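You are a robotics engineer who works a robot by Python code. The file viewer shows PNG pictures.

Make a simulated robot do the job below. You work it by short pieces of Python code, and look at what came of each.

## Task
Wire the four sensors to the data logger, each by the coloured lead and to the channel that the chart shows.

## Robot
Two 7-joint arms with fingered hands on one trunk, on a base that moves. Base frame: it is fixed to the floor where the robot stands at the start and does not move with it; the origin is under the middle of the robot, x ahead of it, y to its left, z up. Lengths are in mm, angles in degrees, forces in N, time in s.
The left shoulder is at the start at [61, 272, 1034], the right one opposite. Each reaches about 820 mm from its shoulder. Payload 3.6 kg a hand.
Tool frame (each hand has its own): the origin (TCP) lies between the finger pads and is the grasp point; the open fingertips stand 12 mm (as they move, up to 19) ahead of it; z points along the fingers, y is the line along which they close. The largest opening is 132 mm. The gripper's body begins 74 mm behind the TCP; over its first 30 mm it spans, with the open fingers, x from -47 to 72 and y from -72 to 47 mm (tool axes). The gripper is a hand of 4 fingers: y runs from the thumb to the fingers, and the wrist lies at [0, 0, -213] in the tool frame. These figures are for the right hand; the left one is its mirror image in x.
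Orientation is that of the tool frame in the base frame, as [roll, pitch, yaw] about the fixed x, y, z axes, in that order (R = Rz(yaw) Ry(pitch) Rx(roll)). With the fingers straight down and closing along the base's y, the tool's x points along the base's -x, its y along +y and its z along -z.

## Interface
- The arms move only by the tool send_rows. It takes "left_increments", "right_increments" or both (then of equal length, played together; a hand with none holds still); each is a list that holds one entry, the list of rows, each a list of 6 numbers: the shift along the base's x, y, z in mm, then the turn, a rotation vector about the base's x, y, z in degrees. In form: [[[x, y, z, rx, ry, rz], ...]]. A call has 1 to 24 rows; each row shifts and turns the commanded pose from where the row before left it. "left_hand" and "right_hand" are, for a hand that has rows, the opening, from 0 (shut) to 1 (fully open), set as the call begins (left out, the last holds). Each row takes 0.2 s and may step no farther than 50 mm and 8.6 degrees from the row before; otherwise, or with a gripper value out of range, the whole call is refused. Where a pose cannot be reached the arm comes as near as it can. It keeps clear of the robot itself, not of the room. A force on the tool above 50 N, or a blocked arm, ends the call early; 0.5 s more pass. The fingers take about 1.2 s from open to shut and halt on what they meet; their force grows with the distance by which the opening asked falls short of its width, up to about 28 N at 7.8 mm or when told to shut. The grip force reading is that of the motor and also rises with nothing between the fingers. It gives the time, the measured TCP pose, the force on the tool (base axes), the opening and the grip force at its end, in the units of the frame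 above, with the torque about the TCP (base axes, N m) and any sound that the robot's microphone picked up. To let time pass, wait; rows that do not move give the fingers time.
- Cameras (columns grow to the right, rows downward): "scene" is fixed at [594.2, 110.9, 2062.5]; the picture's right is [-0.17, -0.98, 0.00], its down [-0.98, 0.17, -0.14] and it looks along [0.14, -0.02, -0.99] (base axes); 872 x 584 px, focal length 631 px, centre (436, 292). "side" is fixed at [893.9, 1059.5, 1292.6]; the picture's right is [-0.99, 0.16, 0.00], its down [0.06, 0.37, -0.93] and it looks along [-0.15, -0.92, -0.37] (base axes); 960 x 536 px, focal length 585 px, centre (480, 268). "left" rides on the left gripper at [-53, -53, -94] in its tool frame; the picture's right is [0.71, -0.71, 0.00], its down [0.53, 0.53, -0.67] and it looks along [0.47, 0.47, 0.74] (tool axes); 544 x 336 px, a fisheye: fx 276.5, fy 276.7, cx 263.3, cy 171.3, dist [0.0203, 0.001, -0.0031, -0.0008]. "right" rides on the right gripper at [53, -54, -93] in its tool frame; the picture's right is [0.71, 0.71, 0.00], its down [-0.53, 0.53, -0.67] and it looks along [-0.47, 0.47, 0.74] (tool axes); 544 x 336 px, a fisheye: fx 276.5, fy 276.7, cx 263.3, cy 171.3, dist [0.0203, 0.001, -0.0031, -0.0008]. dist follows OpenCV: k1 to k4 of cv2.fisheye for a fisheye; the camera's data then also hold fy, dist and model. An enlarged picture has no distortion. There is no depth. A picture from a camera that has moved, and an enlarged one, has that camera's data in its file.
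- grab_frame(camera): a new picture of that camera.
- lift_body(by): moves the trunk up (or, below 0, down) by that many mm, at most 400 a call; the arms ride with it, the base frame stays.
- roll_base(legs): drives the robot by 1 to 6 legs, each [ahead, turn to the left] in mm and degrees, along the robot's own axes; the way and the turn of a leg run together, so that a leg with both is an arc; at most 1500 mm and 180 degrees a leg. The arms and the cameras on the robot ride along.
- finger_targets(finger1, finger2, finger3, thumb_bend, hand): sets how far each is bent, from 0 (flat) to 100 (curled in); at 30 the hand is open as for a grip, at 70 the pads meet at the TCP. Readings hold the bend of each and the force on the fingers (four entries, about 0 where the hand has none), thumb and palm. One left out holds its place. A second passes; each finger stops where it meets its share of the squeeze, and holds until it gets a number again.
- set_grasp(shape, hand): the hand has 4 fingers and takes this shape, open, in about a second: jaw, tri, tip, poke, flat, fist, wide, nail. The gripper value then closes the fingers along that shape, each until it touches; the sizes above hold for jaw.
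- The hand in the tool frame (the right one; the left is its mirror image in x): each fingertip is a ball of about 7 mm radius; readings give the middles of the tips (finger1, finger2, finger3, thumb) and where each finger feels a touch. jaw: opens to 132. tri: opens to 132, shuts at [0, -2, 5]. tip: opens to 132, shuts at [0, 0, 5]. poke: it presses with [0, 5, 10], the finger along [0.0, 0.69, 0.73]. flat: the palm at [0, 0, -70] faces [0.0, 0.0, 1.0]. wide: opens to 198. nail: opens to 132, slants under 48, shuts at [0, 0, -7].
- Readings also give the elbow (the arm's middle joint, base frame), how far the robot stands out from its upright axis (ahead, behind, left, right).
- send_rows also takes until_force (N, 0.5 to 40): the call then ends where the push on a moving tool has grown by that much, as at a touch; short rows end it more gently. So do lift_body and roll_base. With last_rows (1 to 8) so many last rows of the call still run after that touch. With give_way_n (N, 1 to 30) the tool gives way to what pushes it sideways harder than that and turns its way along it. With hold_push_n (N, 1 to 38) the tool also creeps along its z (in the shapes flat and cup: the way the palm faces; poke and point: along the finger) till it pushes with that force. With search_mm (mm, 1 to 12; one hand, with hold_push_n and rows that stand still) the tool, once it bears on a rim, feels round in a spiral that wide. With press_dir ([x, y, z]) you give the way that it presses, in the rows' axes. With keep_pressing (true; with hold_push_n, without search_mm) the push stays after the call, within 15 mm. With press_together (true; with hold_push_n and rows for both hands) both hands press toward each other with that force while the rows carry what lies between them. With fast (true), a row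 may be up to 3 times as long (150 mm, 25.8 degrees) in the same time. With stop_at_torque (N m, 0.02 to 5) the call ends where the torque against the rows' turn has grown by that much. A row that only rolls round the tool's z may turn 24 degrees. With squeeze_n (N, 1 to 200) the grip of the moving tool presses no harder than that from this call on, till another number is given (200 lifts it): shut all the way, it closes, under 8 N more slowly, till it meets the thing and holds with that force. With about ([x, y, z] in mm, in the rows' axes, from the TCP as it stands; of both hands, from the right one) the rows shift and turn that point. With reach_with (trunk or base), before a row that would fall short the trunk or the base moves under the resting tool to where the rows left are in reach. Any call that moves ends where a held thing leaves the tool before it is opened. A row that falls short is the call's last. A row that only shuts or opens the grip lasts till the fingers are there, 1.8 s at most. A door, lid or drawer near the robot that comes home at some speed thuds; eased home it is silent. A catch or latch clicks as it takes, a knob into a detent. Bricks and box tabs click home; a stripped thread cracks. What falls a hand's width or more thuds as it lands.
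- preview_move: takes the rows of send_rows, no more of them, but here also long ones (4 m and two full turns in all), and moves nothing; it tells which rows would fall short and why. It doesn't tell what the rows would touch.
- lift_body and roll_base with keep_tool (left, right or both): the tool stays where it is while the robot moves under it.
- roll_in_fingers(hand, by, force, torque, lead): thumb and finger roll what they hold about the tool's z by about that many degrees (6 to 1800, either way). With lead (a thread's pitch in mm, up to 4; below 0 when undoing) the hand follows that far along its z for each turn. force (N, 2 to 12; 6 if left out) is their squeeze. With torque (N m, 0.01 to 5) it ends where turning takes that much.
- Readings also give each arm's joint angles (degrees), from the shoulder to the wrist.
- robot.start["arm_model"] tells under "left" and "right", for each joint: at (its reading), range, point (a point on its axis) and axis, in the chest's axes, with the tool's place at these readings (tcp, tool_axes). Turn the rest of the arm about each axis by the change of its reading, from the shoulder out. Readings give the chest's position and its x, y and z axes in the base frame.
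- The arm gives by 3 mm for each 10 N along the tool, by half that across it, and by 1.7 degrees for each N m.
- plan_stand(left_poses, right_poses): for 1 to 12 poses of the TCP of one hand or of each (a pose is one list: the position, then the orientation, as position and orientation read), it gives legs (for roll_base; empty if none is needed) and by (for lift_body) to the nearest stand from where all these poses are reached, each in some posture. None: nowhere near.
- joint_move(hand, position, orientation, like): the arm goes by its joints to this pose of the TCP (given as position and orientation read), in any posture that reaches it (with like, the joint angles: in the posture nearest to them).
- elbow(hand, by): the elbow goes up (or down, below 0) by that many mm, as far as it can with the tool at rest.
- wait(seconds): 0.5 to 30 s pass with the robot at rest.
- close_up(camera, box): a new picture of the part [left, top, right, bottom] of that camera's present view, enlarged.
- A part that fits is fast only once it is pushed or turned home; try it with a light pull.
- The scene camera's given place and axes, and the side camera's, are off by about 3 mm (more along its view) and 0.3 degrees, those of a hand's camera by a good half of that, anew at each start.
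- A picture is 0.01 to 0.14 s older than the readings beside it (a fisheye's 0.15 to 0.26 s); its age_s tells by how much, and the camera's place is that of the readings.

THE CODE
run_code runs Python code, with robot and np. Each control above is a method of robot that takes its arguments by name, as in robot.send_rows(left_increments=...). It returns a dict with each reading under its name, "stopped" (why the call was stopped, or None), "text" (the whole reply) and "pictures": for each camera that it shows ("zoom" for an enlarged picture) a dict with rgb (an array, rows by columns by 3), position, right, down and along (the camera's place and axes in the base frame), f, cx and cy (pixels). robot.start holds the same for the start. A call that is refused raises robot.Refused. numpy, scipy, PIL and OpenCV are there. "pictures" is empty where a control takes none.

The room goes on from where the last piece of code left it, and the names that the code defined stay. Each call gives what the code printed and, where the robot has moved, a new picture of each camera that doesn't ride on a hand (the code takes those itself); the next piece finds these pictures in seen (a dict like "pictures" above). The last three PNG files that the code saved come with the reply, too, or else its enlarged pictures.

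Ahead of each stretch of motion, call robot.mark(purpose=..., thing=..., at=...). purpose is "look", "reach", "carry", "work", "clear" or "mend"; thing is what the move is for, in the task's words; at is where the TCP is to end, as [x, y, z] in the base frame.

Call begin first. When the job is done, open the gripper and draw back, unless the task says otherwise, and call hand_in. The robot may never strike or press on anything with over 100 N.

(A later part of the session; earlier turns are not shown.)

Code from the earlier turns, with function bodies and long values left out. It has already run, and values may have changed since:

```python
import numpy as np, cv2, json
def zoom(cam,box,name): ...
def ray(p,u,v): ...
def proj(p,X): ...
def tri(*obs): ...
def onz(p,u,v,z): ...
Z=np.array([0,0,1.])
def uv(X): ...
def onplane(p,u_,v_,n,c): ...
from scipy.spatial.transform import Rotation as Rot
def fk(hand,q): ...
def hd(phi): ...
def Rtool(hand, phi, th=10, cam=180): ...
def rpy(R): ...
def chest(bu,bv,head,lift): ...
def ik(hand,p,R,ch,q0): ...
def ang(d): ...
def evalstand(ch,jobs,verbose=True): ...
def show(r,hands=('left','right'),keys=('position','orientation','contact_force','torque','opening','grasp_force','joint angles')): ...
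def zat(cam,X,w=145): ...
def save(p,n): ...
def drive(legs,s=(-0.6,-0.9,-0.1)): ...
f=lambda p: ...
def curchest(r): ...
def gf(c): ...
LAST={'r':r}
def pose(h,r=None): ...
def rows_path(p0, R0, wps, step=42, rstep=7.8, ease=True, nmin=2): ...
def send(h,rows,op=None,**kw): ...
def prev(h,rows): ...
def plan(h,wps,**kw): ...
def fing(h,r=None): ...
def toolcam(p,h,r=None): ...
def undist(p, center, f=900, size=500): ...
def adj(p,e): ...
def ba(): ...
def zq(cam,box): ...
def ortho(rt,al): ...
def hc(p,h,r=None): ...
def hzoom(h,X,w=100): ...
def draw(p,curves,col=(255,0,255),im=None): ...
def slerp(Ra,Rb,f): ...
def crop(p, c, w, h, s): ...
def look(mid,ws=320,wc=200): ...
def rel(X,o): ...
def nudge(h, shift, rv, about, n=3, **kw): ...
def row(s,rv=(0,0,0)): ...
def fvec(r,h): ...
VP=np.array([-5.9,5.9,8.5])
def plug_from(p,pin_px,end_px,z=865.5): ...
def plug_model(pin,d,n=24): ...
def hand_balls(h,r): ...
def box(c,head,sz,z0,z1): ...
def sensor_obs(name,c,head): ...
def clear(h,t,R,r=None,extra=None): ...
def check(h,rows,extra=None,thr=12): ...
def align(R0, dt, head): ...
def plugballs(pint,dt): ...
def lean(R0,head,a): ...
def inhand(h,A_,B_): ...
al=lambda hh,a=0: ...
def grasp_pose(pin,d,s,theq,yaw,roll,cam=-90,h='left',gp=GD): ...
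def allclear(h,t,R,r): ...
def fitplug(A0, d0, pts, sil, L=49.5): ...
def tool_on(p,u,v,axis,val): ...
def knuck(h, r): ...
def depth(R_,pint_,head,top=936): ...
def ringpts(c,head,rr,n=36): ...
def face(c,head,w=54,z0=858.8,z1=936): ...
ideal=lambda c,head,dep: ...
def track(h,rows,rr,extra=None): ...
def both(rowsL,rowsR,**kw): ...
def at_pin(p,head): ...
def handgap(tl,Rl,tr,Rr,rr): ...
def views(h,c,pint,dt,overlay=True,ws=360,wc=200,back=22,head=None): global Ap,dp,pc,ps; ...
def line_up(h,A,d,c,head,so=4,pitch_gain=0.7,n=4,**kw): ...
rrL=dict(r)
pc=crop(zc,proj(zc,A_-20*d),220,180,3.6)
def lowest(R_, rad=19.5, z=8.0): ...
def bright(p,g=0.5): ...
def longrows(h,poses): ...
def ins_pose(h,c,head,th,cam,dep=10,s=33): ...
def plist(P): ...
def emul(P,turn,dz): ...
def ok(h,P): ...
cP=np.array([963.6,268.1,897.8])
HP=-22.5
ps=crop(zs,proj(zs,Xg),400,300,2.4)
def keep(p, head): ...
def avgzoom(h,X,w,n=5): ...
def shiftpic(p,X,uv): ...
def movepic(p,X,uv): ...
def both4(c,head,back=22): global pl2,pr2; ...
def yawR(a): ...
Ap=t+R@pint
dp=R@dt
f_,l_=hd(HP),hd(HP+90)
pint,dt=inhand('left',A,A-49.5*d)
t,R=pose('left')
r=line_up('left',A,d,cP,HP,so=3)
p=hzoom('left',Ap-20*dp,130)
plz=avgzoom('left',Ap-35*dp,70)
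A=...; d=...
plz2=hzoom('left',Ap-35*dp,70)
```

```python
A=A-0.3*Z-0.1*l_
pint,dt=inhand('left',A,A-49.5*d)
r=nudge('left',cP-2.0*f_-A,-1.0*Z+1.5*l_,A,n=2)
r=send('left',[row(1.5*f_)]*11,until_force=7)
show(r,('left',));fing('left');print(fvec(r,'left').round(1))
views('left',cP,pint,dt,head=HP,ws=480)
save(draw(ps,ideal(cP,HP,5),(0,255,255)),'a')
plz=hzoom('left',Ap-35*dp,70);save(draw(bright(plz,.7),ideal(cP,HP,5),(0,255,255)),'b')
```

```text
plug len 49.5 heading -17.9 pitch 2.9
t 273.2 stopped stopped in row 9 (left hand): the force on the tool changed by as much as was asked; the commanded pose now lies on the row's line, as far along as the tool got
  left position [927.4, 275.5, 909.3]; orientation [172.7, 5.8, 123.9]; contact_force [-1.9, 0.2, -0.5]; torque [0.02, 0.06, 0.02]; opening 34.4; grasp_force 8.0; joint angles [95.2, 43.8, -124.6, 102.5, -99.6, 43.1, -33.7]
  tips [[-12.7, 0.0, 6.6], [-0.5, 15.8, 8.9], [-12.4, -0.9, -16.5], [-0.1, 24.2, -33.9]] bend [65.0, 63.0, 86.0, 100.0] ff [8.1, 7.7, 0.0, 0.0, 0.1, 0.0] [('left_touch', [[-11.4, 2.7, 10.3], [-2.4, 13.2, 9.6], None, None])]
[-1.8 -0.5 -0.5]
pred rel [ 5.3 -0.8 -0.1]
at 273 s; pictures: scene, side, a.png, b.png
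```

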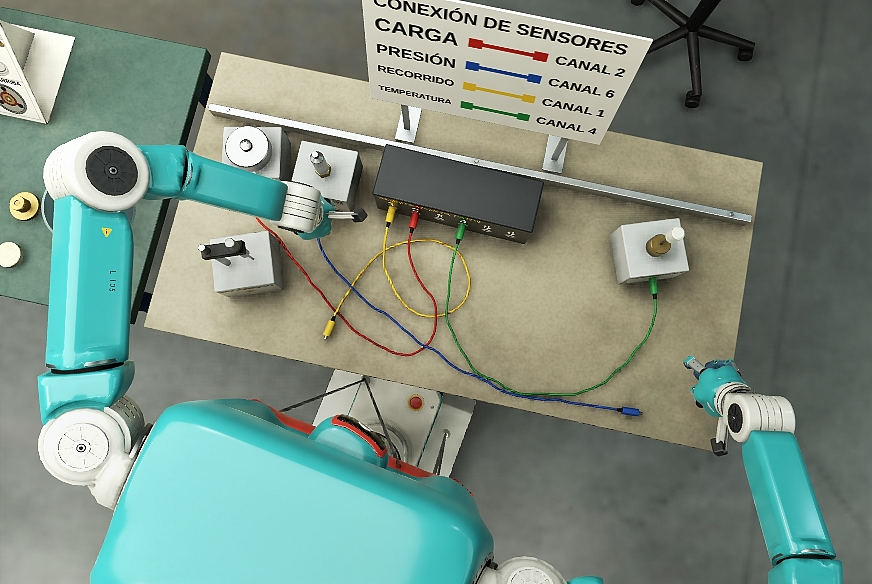

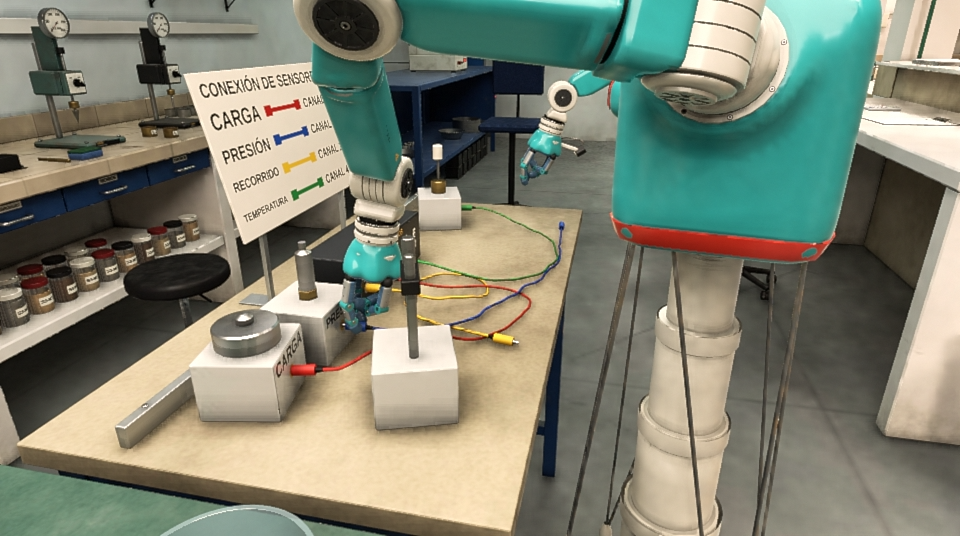

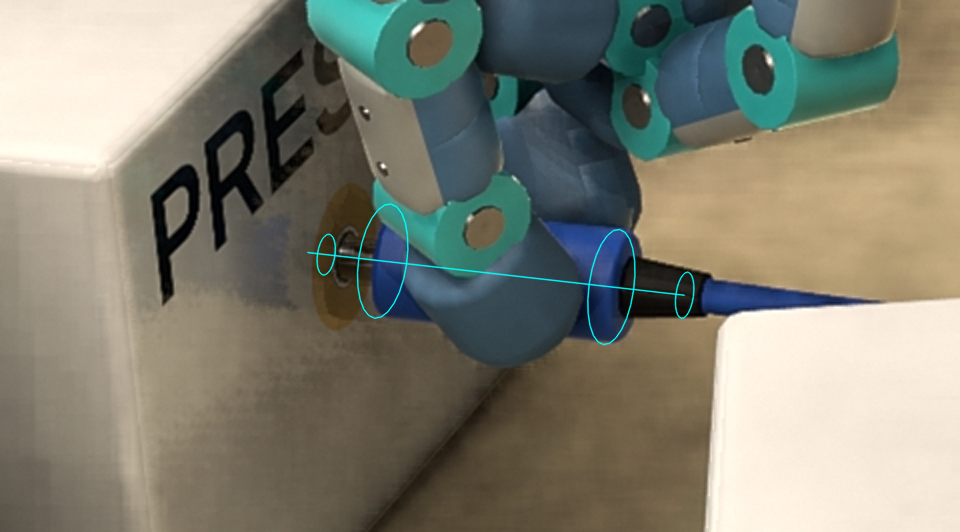

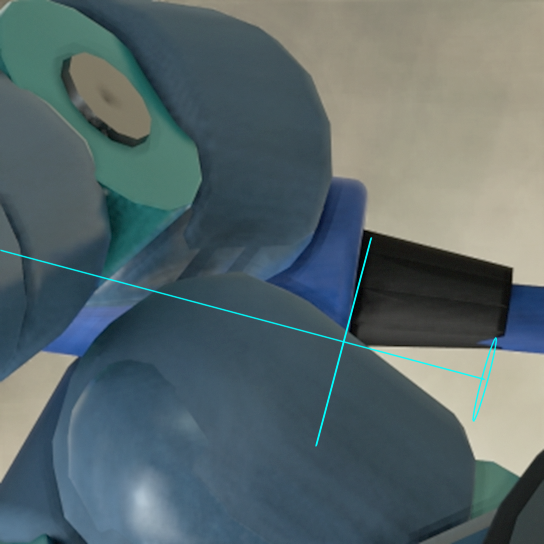

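```python
A,d=fitplug(Ap,dp,[(ps,398,263,10),(ps,622,283,40),(ps,705,296,49.5),(plz,508,304,49.5),(plz,355,288,40)],[(ps,555,223,7),(ps,615,229,7),(ps,390,318,7),(ps,425,321,7),(ps,575,336,7),(plz,48,350,7),(plz,78,355,7),(plz,345,178,7)])
print(rel(A,cP).round(1),rel(A-31*d,cP).round(1),rel(A-49.5*d,cP).round(1))
e=rel(A-31*d,cP)
r=send('left',[row(-e[1]*0.5*l_-e[2]*0.5*Z+0.5*f_)]*2)
print(fvec(r,'left').round(1))
r=send('left',[row(1.2*f_)]*8,until_force=6)
show(r,('left',));fing('left');print(fvec(r,'left').round(1))
views('left',cP,pint,dt,head=HP,ws=480)
save(draw(ps,ideal(cP,HP,6),(0,255,255)),'a')
plz=hzoom('left',Ap-35*dp,70);save(draw(bright(plz,.7),ideal(cP,HP,6),(0,255,255)),'b')
```

```text
pin [967.8 266.7 898.1] heading -17.1 pitch 2.8 res [ 1.  -0.1  0.4 -0.6  0.2 -0.4  0.3 -0.1  0.2 -0.1  0.3  0.2 -0.5  0.1 -0.1 -0.3 -0.2 -0.  -0.2 -0.3  0.1  0.1 -0.3]
[4.4 0.3 0.3] [-26.4  -2.6  -1.2] [-44.8  -4.4  -2.1]
[-5.1 -0.9  0.8]
t 276.2 stopped stopped in row 7 (left hand): the force on the tool changed by as much as was asked; the commanded pose now lies on the row's line, as far along as the tool got
  left position [930.1, 276.2, 909.1]; orientation [172.8, 5.7, 123.4]; contact_force [-3.3, -0.3, -1.0]; torque [-0.03, 0.01, -0.02]; opening 34.3; grasp_force 8.4; joint angles [95.1, 44.2, -124.4, 102.0, -99.2, 43.1, -35.0]
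  tips [[-12.7, 0.0, 6.6], [-0.5, 15.8, 8.9], [-12.4, -0.9, -16.5], [-0.1, 24.2, -33.9]] bend [65.0, 63.0, 86.0, 100.0] ff [8.9, 6.8, 0.1, 0.1, 0.0, 0.0] [('left_touch', [[-11.8, 4.1, 12.1], [-1.4, 12.9, 9.9], None, None])]
[-2.9 -1.5 -1. ]
pred rel [ 7.5  0.5 -0.4]
at 276 s; pictures: scene, side, a.png, b.png
```

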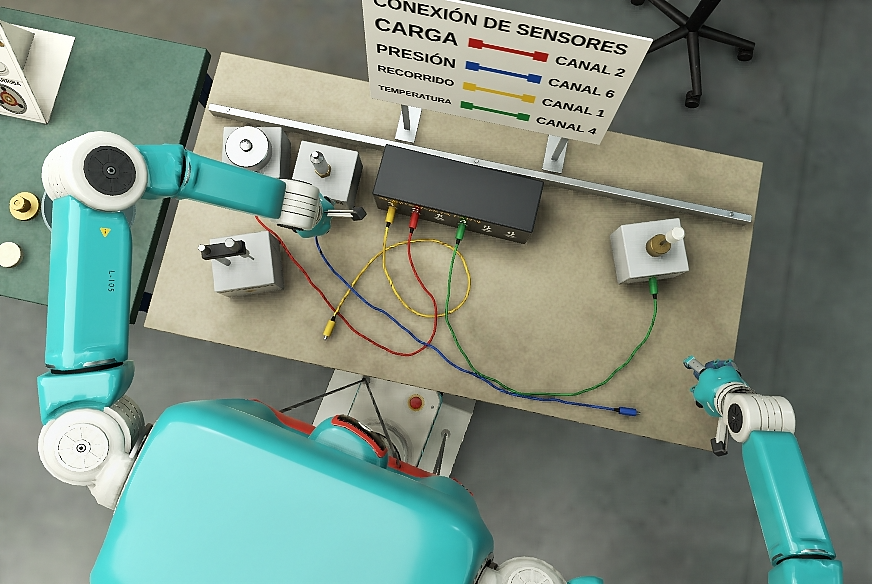

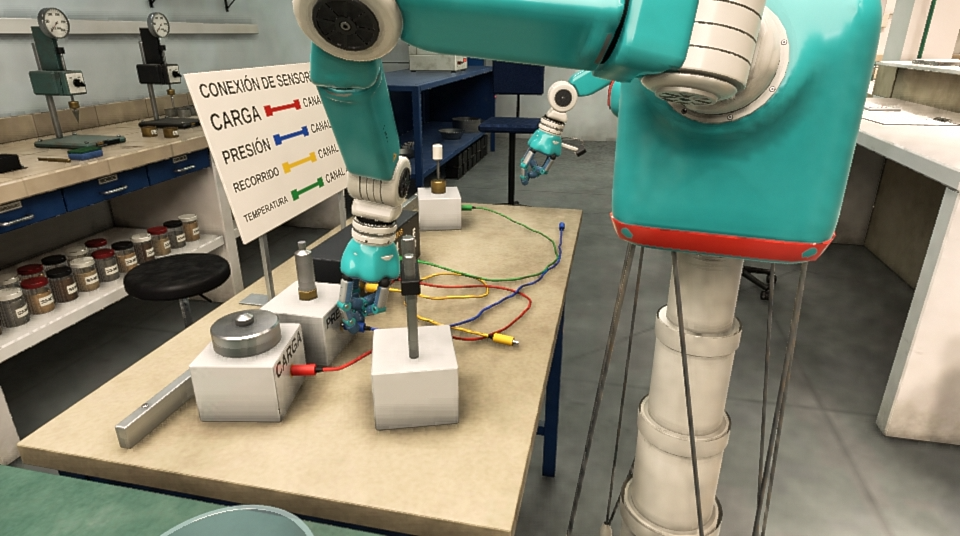

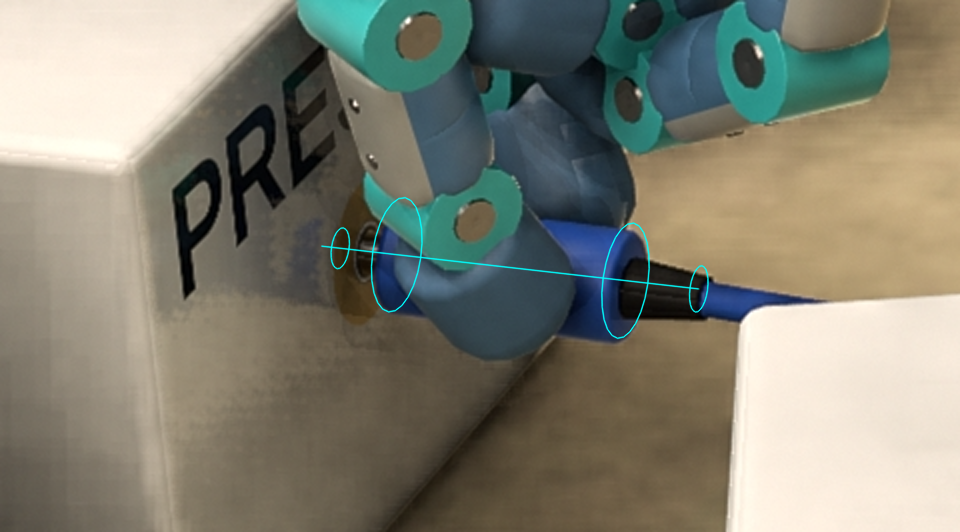

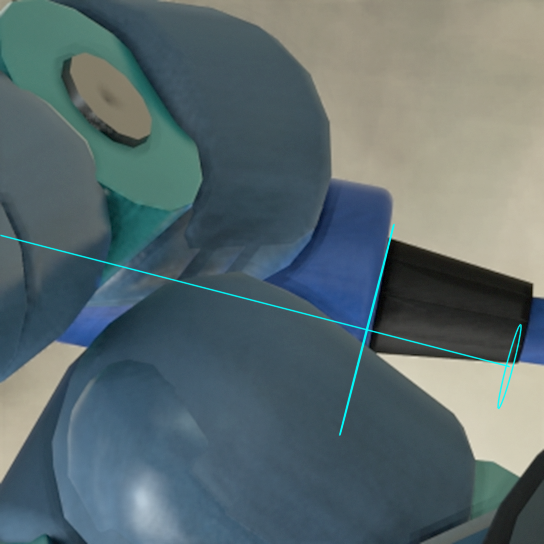

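```python
t,R=pose('left');pint=R.T@(cP+6*f_-t)
for b in ([65,63],[63,61],[62,61],[61,61],[60,60]):
    rr_=dict(LAST['r']);rr_['left_bend']=b+[87,100];K=knuck('left',rr_);print(b,depth(R,pint,HP,936)[0]-6)
for nm,tp in (('f1 65',[-12.7,0,6.6]),('f2 63',[0,15.8,8.9]),('f1 62',[-19.5,0,7]),('f2 61',[0,21,7])): print(nm,rel(t+R@np.array(tp),cP).round(1))
print(VP)
Rs=Rtool('left',HP,14,-90);ts=cP-41*f_-Rs@np.array([-5.9,5.9,8.5]);print(rel(ts,t).round(1),np.degrees(Rot.from_matrix(Rs@R.T).as_rotvec()).round(1))
for tp in ([-19.5,0,7],[0,21,7]): print(rel(ts+Rs@np.array(tp),cP).round(1))
print(ok('left',[(ts,Rs),(ts+24*f_,Rs)]),allclear('left',ts,Rs,rrL))
```

```text
[65, 63] 1.9000000000000004
[63, 61] -0.20000000000000018
[62, 61] 0.7000000000000002
[61, 61] -0.40000000000000036
[60, 60] -1.4000000000000004
f1 65 [-22.6 -12.1   6. ]
f2 63 [-24.1   8.2   4.5]
f1 62 [-16.9 -15.9   6.3]
f2 61 [-21.5  12.4   7. ]
[-5.9  5.9  8.5]
[-17.1   5.3  -5.1] [ -2.4  -4.4 -11.4]
[-36.1 -13.8   2.8]
[-35.1  14.8   3. ]
OK {'pres': 14.7}
at 276 s; pictures: scene, side
```

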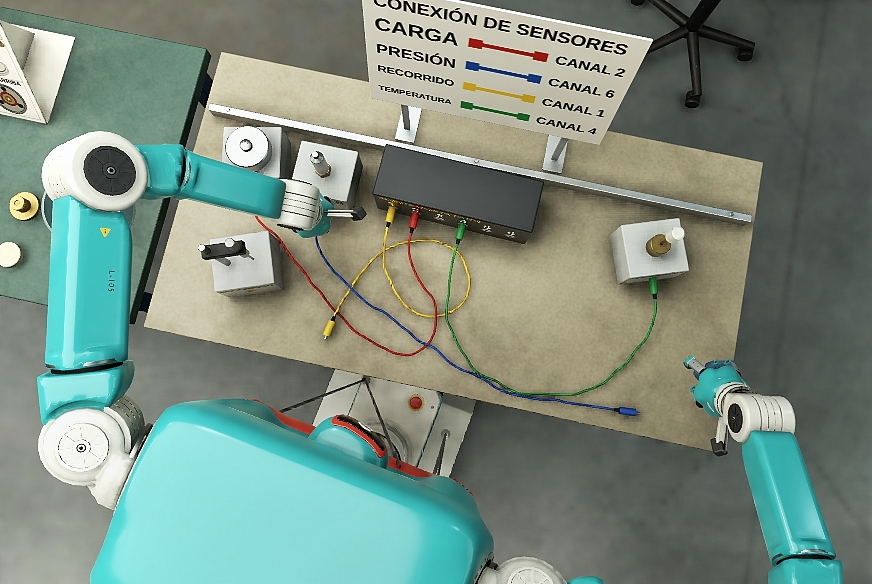

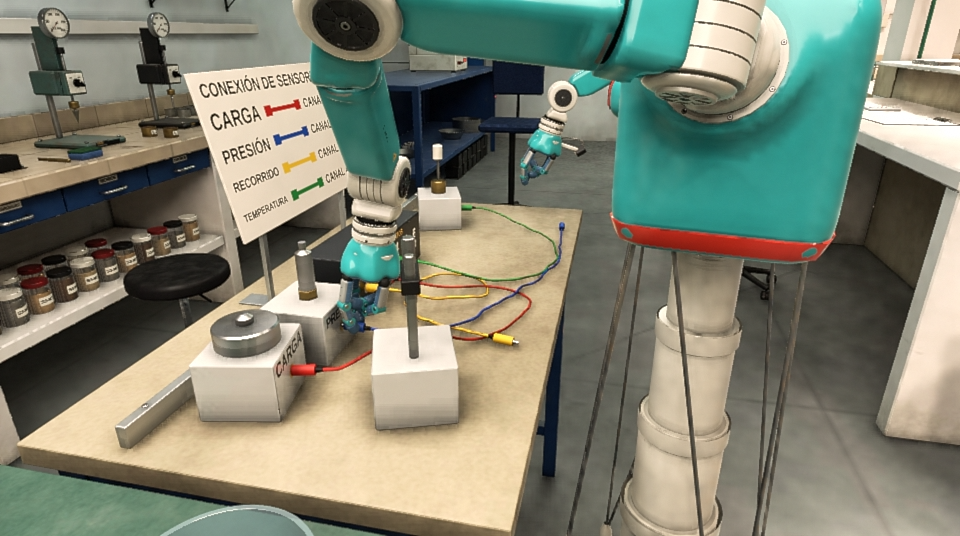

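```python
r=send('left',[row(-1.6*f_),row(-1.4*f_)]);print(fvec(r,'left').round(1))
r=robot.finger_targets(finger1=61,finger2=60.5,hand='left');LAST['r']=r;fing('left');print(fvec(r,'left').round(1))
t,R=pose('left')
rows=plan('left',[((t+ts)/2+1.5*Z,slerp(R,Rs,0.55)),(ts,Rs)],step=6,rstep=3.5)
r=send('left',rows);show(r,('left',));fing('left');print(fvec(r,'left').round(1))
t,R=pose('left');print('VP rel',rel(t+R@VP,cP).round(1))
zs=zat('side',cP-25*f_,160);ps=crop(zs,proj(zs,cP-25*f_),480,266,2);save(draw(ps,ideal(cP,HP,6)+[[t+R@VP]],(0,255,255)),'a')
p=hzoom('left',cP-28*f_,120);save(draw(p,ideal(cP,HP,6)+[[t+R@VP]],(0,255,255)),'b')
```

```text
[ 0.5 -1.6 -0.9]
  tips [[-21.3, -0.4, 8.9], [0.0, 21.4, 8.4], [-13.4, 0.1, -16.8], [-0.1, 24.2, -33.9]] bend [60.0, 60.0, 87.0, 100.0] ff [0.0, 0.1, 0.0, 0.1, 0.0, 0.1] []
[-0.7  0.1 -0.6]
t 279.8 stopped None
  left position [913.3, 286.3, 903.7]; orientation [169.9, 10.1, 111.8]; contact_force [0.4, 0.0, 0.8]; torque [0.0, -0.04, 0.03]; opening 36.1; grasp_force 0.0; joint angles [94.5, 46.4, -126.4, 110.9, -118.2, 41.7, -28.4]
  tips [[-20.9, -0.1, 5.1], [0.0, 23.4, 5.3], [-13.4, -0.4, -18.1], [-0.1, 24.2, -33.9]] bend [61.0, 60.0, 87.0, 100.0] ff [0.0, 0.0, 0.1, 0.1, 0.0, 0.1] []
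[0.4 0.2 0.8]
VP rel [-43.3  -2.4  -0.3]
at 280 s; pictures: scene, side, a.png, b.png
```

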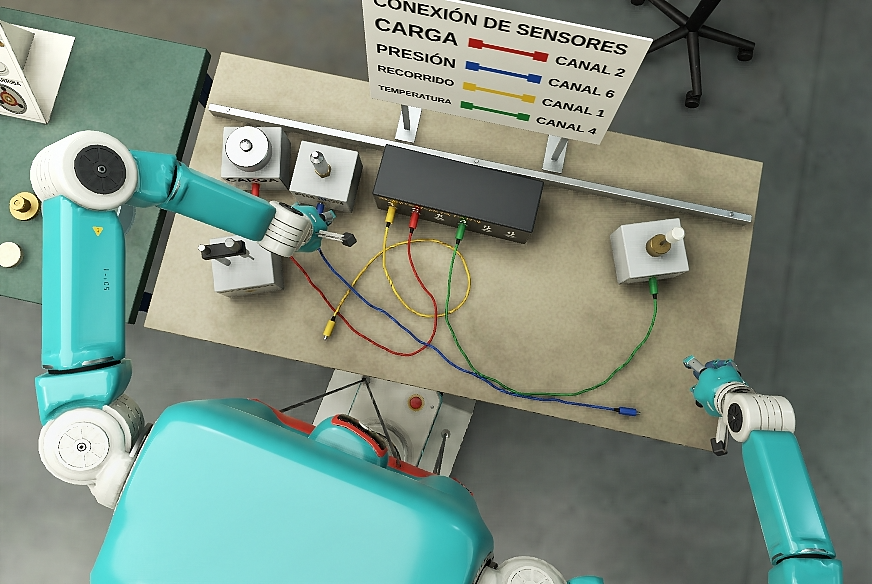

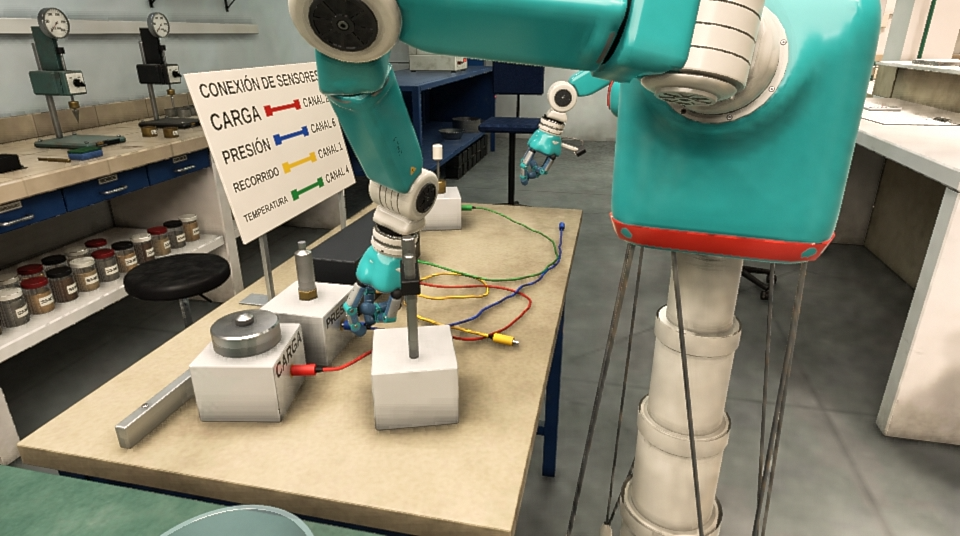

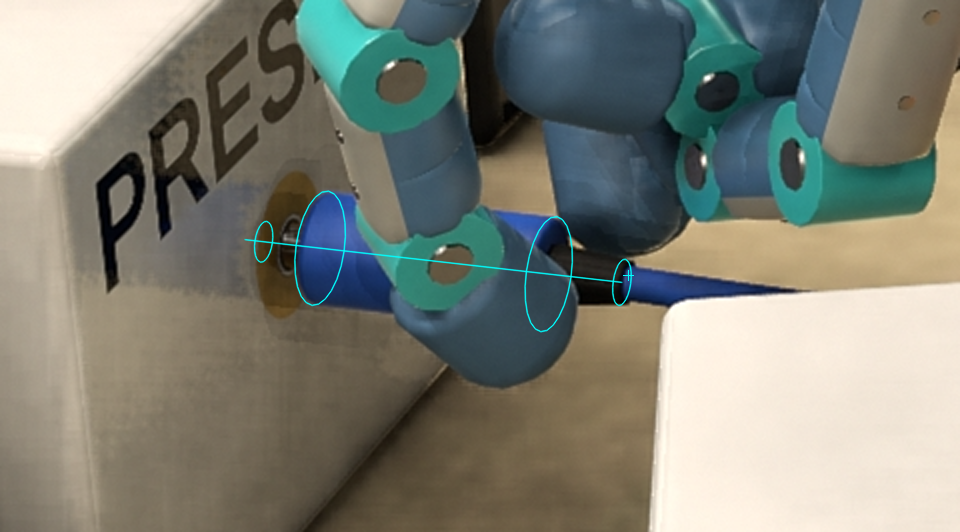

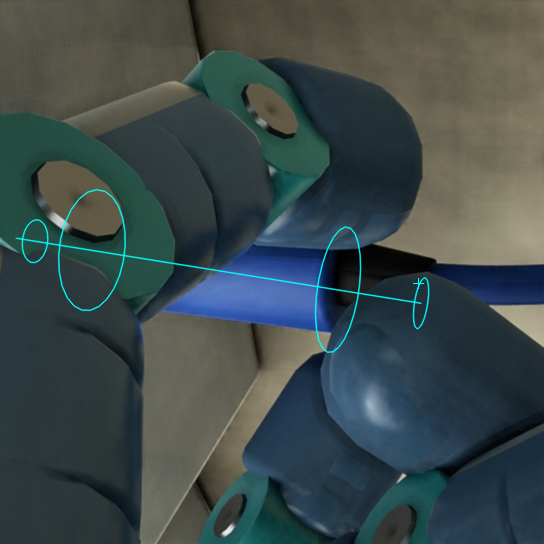

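```python
r=robot.finger_targets(finger1=68,finger2=68,hand='left');LAST['r']=r;fing('left');print(fvec(r,'left').round(1))
rows=[row(1.5*f_+0.6*l_+0.15*Z)]*3+[row(1.5*f_)]*14
r=send('left',rows,until_force=14)
show(r,('left',));fing('left');print(fvec(r,'left').round(1),r.get('sound'))
t,R=pose('left');print('VP rel',rel(t+R@VP,cP).round(1))
zs=zat('side',cP-25*f_,160);ps=crop(zs,proj(zs,cP-25*f_),480,266,2);save(draw(ps,ideal(cP,HP,10)+[ringpts(cP,HP,9)],(0,255,255)),'a')
p=hzoom('left',cP-28*f_,120);save(draw(p,ideal(cP,HP,10)+[[t+R@VP]],(0,255,255)),'b')
```

```text
tips [[-10.4, 0.1, 6.2], [-1.2, 10.9, 5.7], [-11.7, 0.7, -17.1], [-0.1, 24.2, -33.9]] bend [68.0, 67.0, 86.0, 100.0] ff [2.2, 2.5, 0.1, 0.0, 0.0, 0.1] [('left_touch', [[-7.1, 4.2, 7.1], [-4.1, 7.6, 7.1], None, None])]
[ 0.5 -0.2  0.2]
t 284.3 stopped stopped in row 14 (left hand): the force on the tool changed by as much as was asked; the commanded pose now lies on the row's line, as far along as the tool got
  left position [924.1, 284.8, 904.8]; orientation [170.1, 9.8, 111.8]; contact_force [-3.1, 1.5, 3.1]; torque [0.03, -0.02, -0.01]; opening 31.7; grasp_force 2.6; joint angles [93.3, 47.6, -124.1, 108.9, -115.3, 42.5, -33.3]
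  tips [[-9.3, 0.1, 5.4], [-0.4, 9.6, 4.6], [-11.7, 0.7, -17.1], [-0.1, 24.2, -33.9]] bend [68.0, 68.0, 86.0, 100.0] ff [1.3, 3.0, 0.0, 0.1, 0.1, 0.0] [('left_touch', [[-12.2, 5.3, 6.7], [-4.7, 12.3, 6.8], None, None])]
[-3.4  0.2  3.1] None
VP rel [-32.7   0.3   0.8]
at 284 s; pictures: scene, side, a.png, b.png
```

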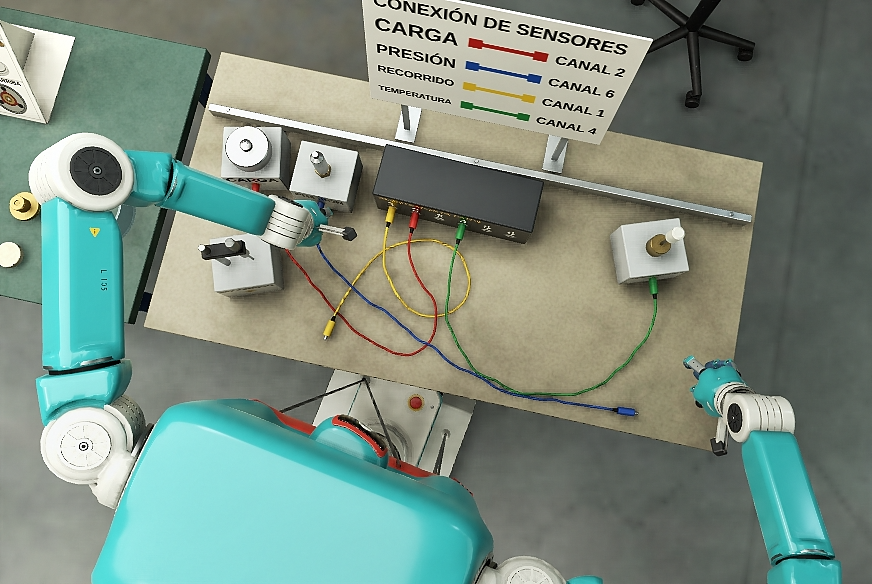

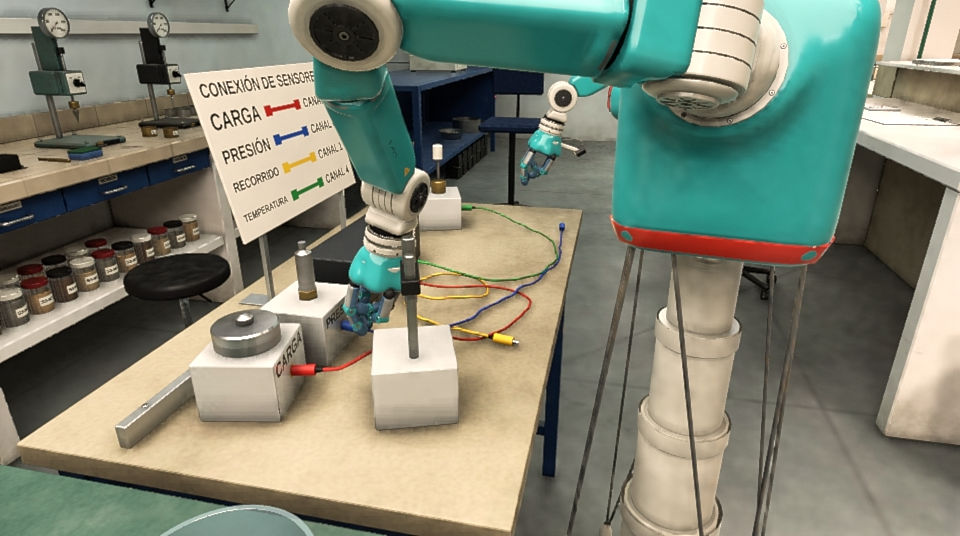

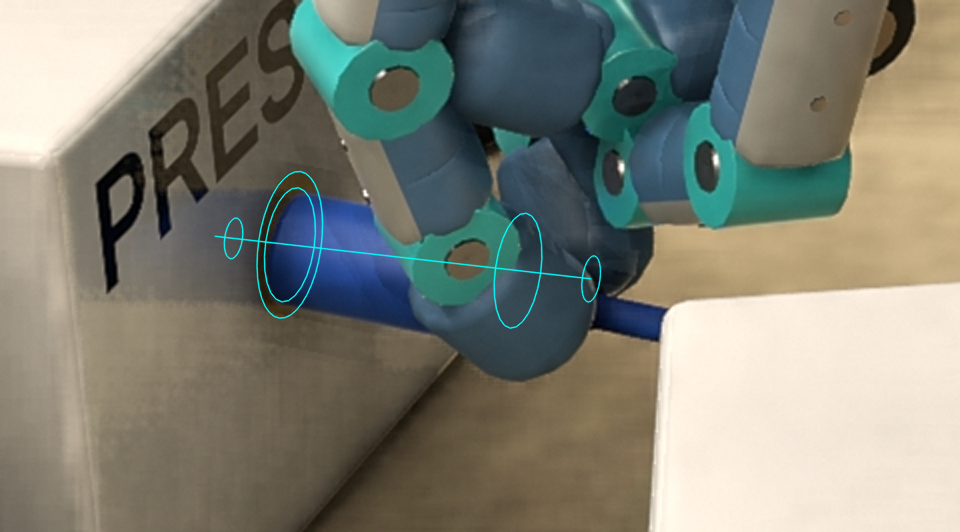

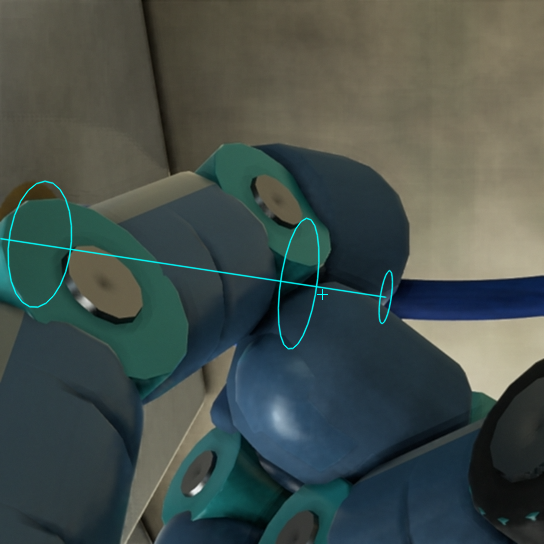

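```python
r=send('left',[row(-1.6*f_+0.5*Z),row(-1.6*f_+0.5*Z),row(-1.0*f_+0.2*Z),row([0,0,0]),row([0,0,0])])
show(r,('left',));fing('left');print(fvec(r,'left').round(1),r.get('sound'))
t,R=pose('left');print('VP rel',rel(t+R@VP,cP).round(1))
def vP(dep=10):
    global ps,pc
    zs=zat('side',cP-20*f_,100);ps=crop(zs,proj(zs,cP-20*f_),640,356,1.5);save(draw(ps,ideal(cP,HP,dep)+[ringpts(cP,HP,9)],(0,255,255)),'a')
    zc=zat('scene',cP-20*f_,110);pc=crop(zc,proj(zc,cP-15*f_),260,208,800/260);save(draw(pc,ideal(cP,HP,dep)+[ringpts(cP,HP,9)],(0,255,255)),'b')
vP()
```

```text
t 285.5 stopped stopped in row 4 (left hand): the held thing left the tool; the commanded pose is now the measured one
  left position [921.8, 285.3, 905.5]; orientation [170.0, 9.8, 111.6]; contact_force [-0.3, -0.7, 1.3]; torque [-0.01, -0.03, -0.04]; opening 32.9; grasp_force 0.5; joint angles [93.4, 47.9, -124.1, 109.6, -115.8, 42.8, -32.8]
  tips [[-9.4, 0.5, 5.7], [0.4, 11.4, 6.3], [-12.5, -0.3, -17.4], [-0.1, 24.2, -33.9]] bend [67.0, 67.0, 87.0, 100.0] ff [0.7, 0.1, 0.1, 0.0, 0.0, 0.0] [('left_touch', [[-6.5, 3.0, 8.6], None, None, None])]
[-0.  -0.8  1.3] None
VP rel [-35.1  -0.1   1.5]
at 286 s; pictures: scene, side, a.png, b.png
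```

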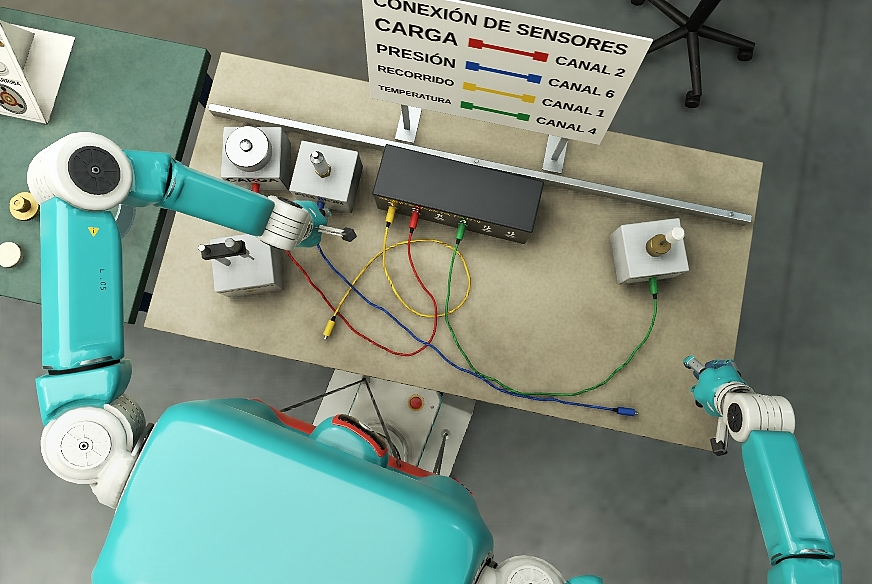

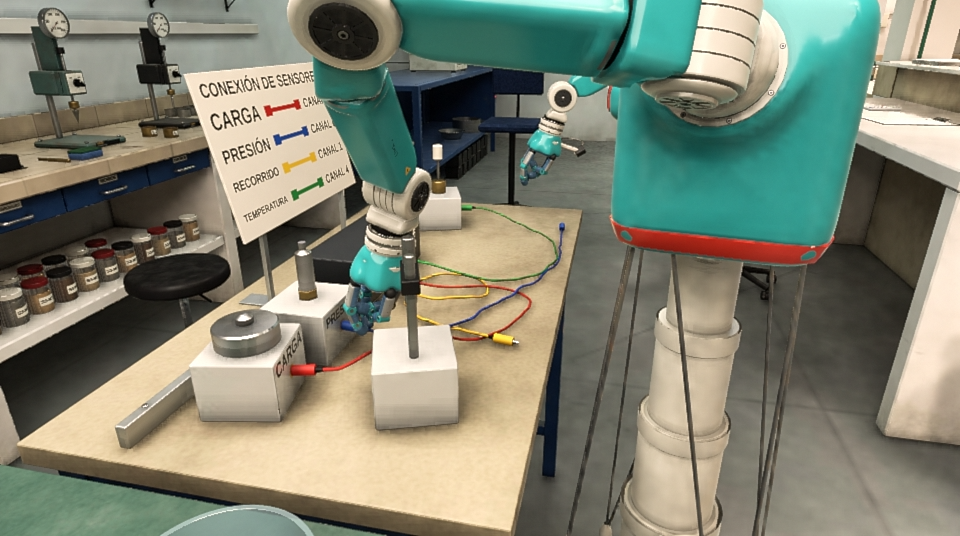

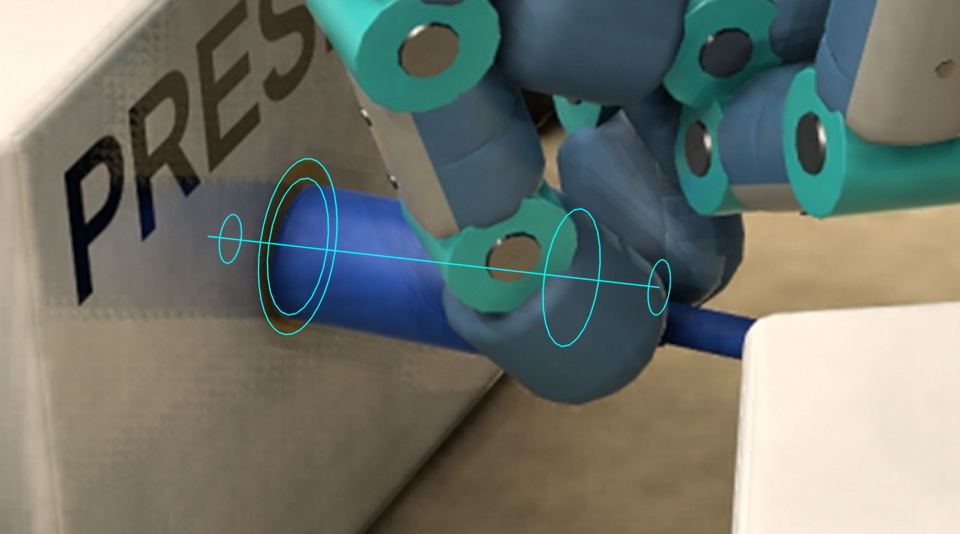

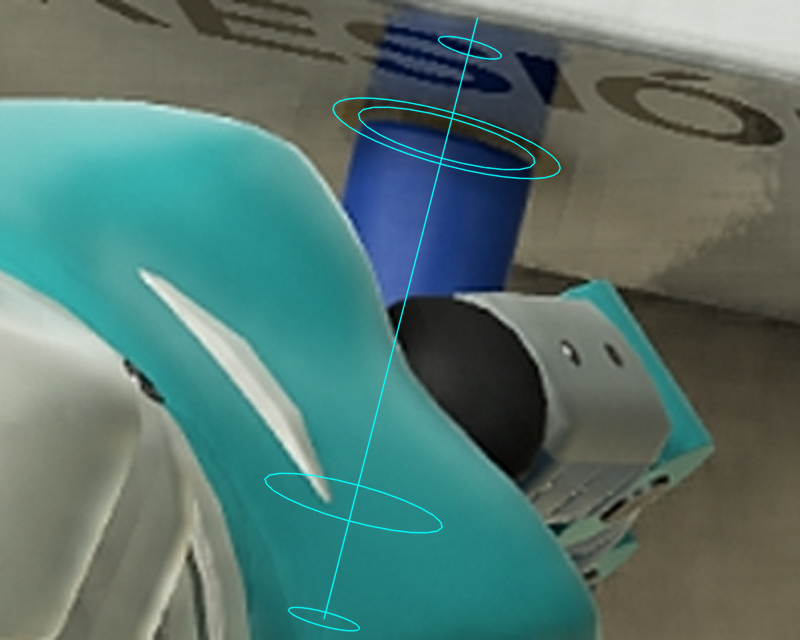

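```python
robot.mark(purpose='work',thing='press blue plug home in PRESIÓN',at=(pose('left')[0]+2*f_-3.5*Z).round(0).tolist())
r=send('left',[row(-2.5*f_+0.6*Z),row(-1.5*f_+0.4*Z)])
r=robot.finger_targets(finger1=64,finger2=64,hand='left');LAST['r']=r;fing('left');print(fvec(r,'left').round(1))
r=send('left',[row(-2.2*Z),row(-1.8*Z),row(-0.6*Z)]);fing('left');print(fvec(r,'left').round(1))
t,R=pose('left');print('VP rel',rel(t+R@VP,cP).round(1))
vP();p=hzoom('left',cP-28*f_,120);save(draw(p,ideal(cP,HP,10)+[[t+R@VP]],(0,255,255)),'c')
```

```text
tips [[-16.1, 0.3, 6.7], [0.5, 16.3, 5.5], [-12.8, 0.4, -18.1], [-0.1, 24.2, -33.9]] bend [64.0, 64.0, 87.0, 100.0] ff [0.0, 0.0, 0.0, 0.0, 0.1, 0.0] []
[-0.  -0.2 -0.2]
  tips [[-16.1, 0.3, 6.7], [0.5, 16.3, 5.5], [-12.8, 0.4, -18.1], [-0.1, 24.2, -33.9]] bend [64.0, 64.0, 87.0, 100.0] ff [0.0, 0.1, 0.0, 0.0, 0.0, 0.1] []
[-0.7 -1.  -0.6]
VP rel [-39.3   1.2  -3.3]
at 289 s; pictures: scene, side, a.png, b.png, c.png
```

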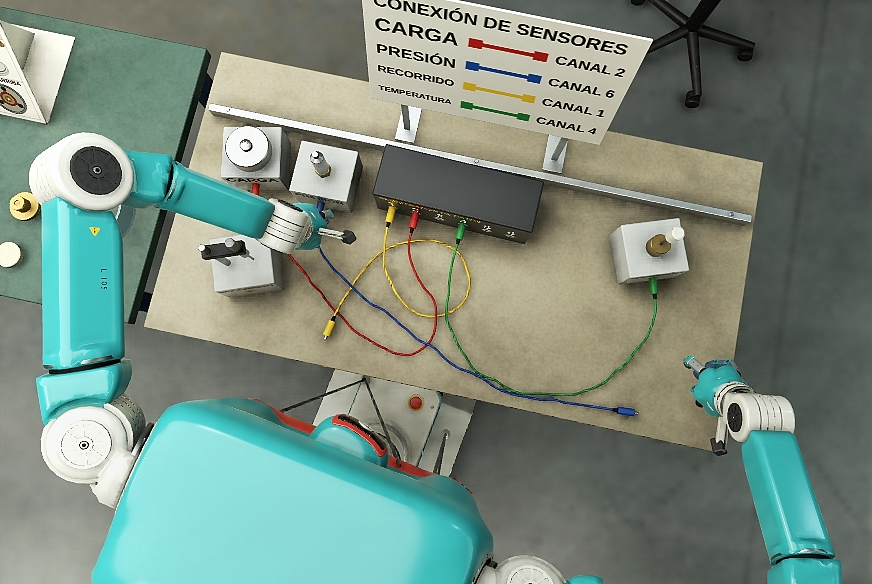

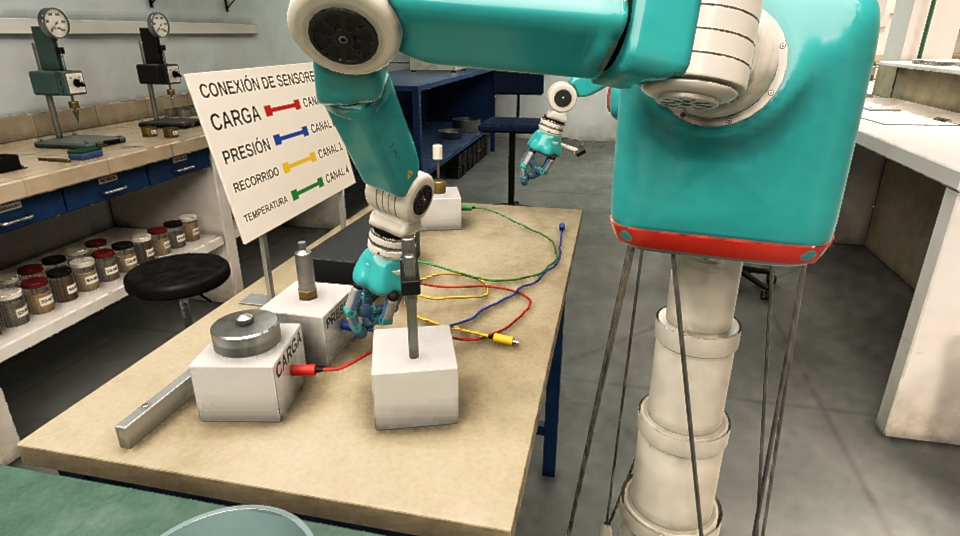

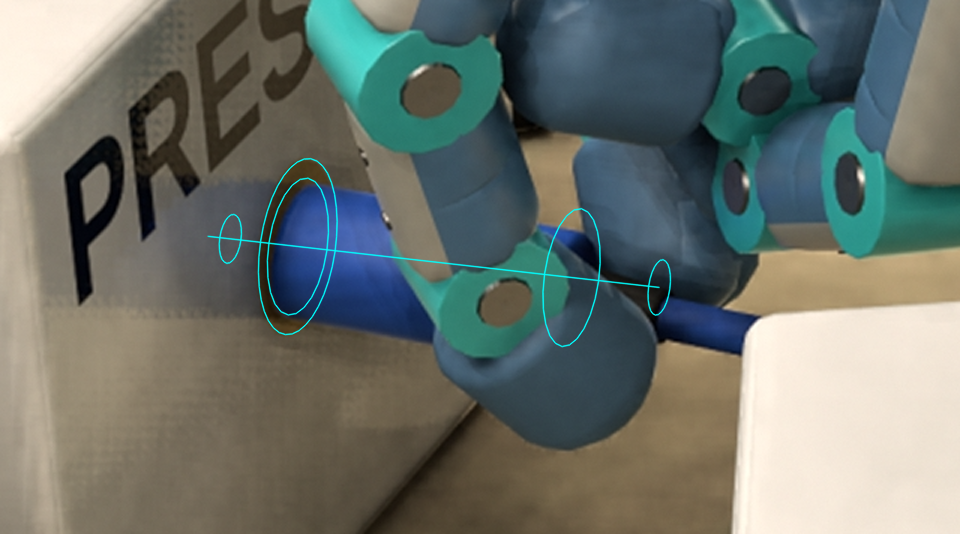

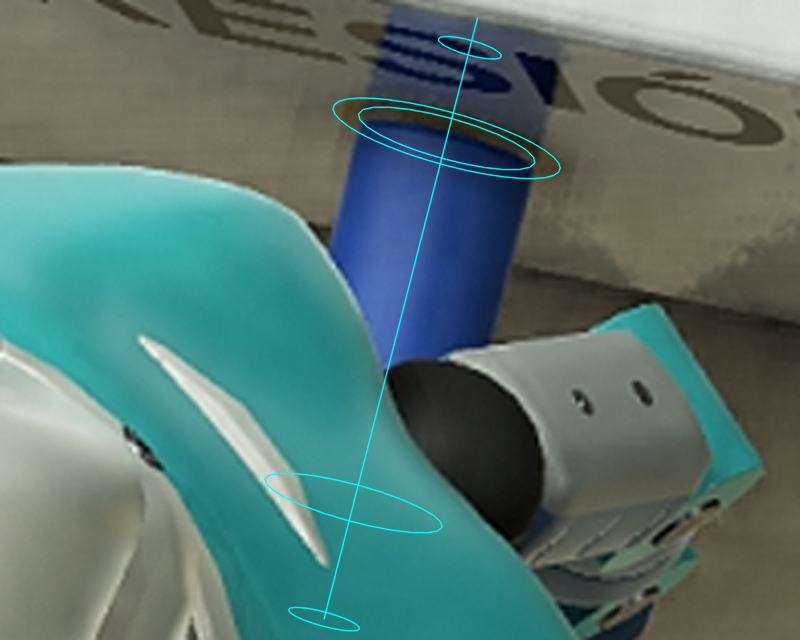

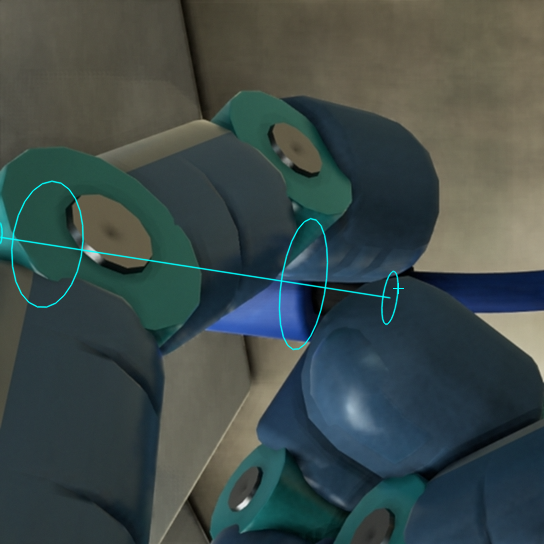

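```python
r=send('left',[row(-0.8*Z+1.0*f_-0.6*l_)])
r=robot.finger_targets(finger1=70,finger2=70,hand='left');LAST['r']=r;fing('left');print(fvec(r,'left').round(1))
r=send('left',[row(1.1*Z+0.5*f_)]*3);fing('left');print(fvec(r,'left').round(1))
t,R=pose('left');print('VP rel',rel(t+R@VP,cP).round(1))
vP();p=hzoom('left',cP-28*f_,120);save(draw(p,ideal(cP,HP,10)+[[t+R@VP]],(0,255,255)),'c')
```

```text
tips [[-9.0, 0.9, 7.1], [-0.2, 12.3, 9.3], [-11.9, 0.3, -16.2], [-0.2, 22.8, -34.3]] bend [68.0, 64.0, 86.0, 100.0] ff [2.8, 1.8, 0.1, 0.0, 0.1, 0.0] [('left_touch', [[-6.3, 3.4, 6.2], [-3.5, 9.6, 7.7], None, None])]
[ 0.6 -0.6  0.6]
  tips [[-7.5, -0.4, 5.7], [-0.2, 12.3, 9.3], [-11.2, -0.1, -15.8], [0.0, 23.3, -33.2]] bend [69.0, 64.0, 86.0, 100.0] ff [3.4, 3.8, 0.1, 0.0, 0.0, 0.0] [('left_touch', [[-5.7, 3.6, 4.7], [-3.6, 10.2, 7.5], None, None])]
[-2.6 -0.5 -0.5]
VP rel [-36.   -0.4  -0.6]
at 292 s; pictures: scene, side, a.png, b.png, c.png
```

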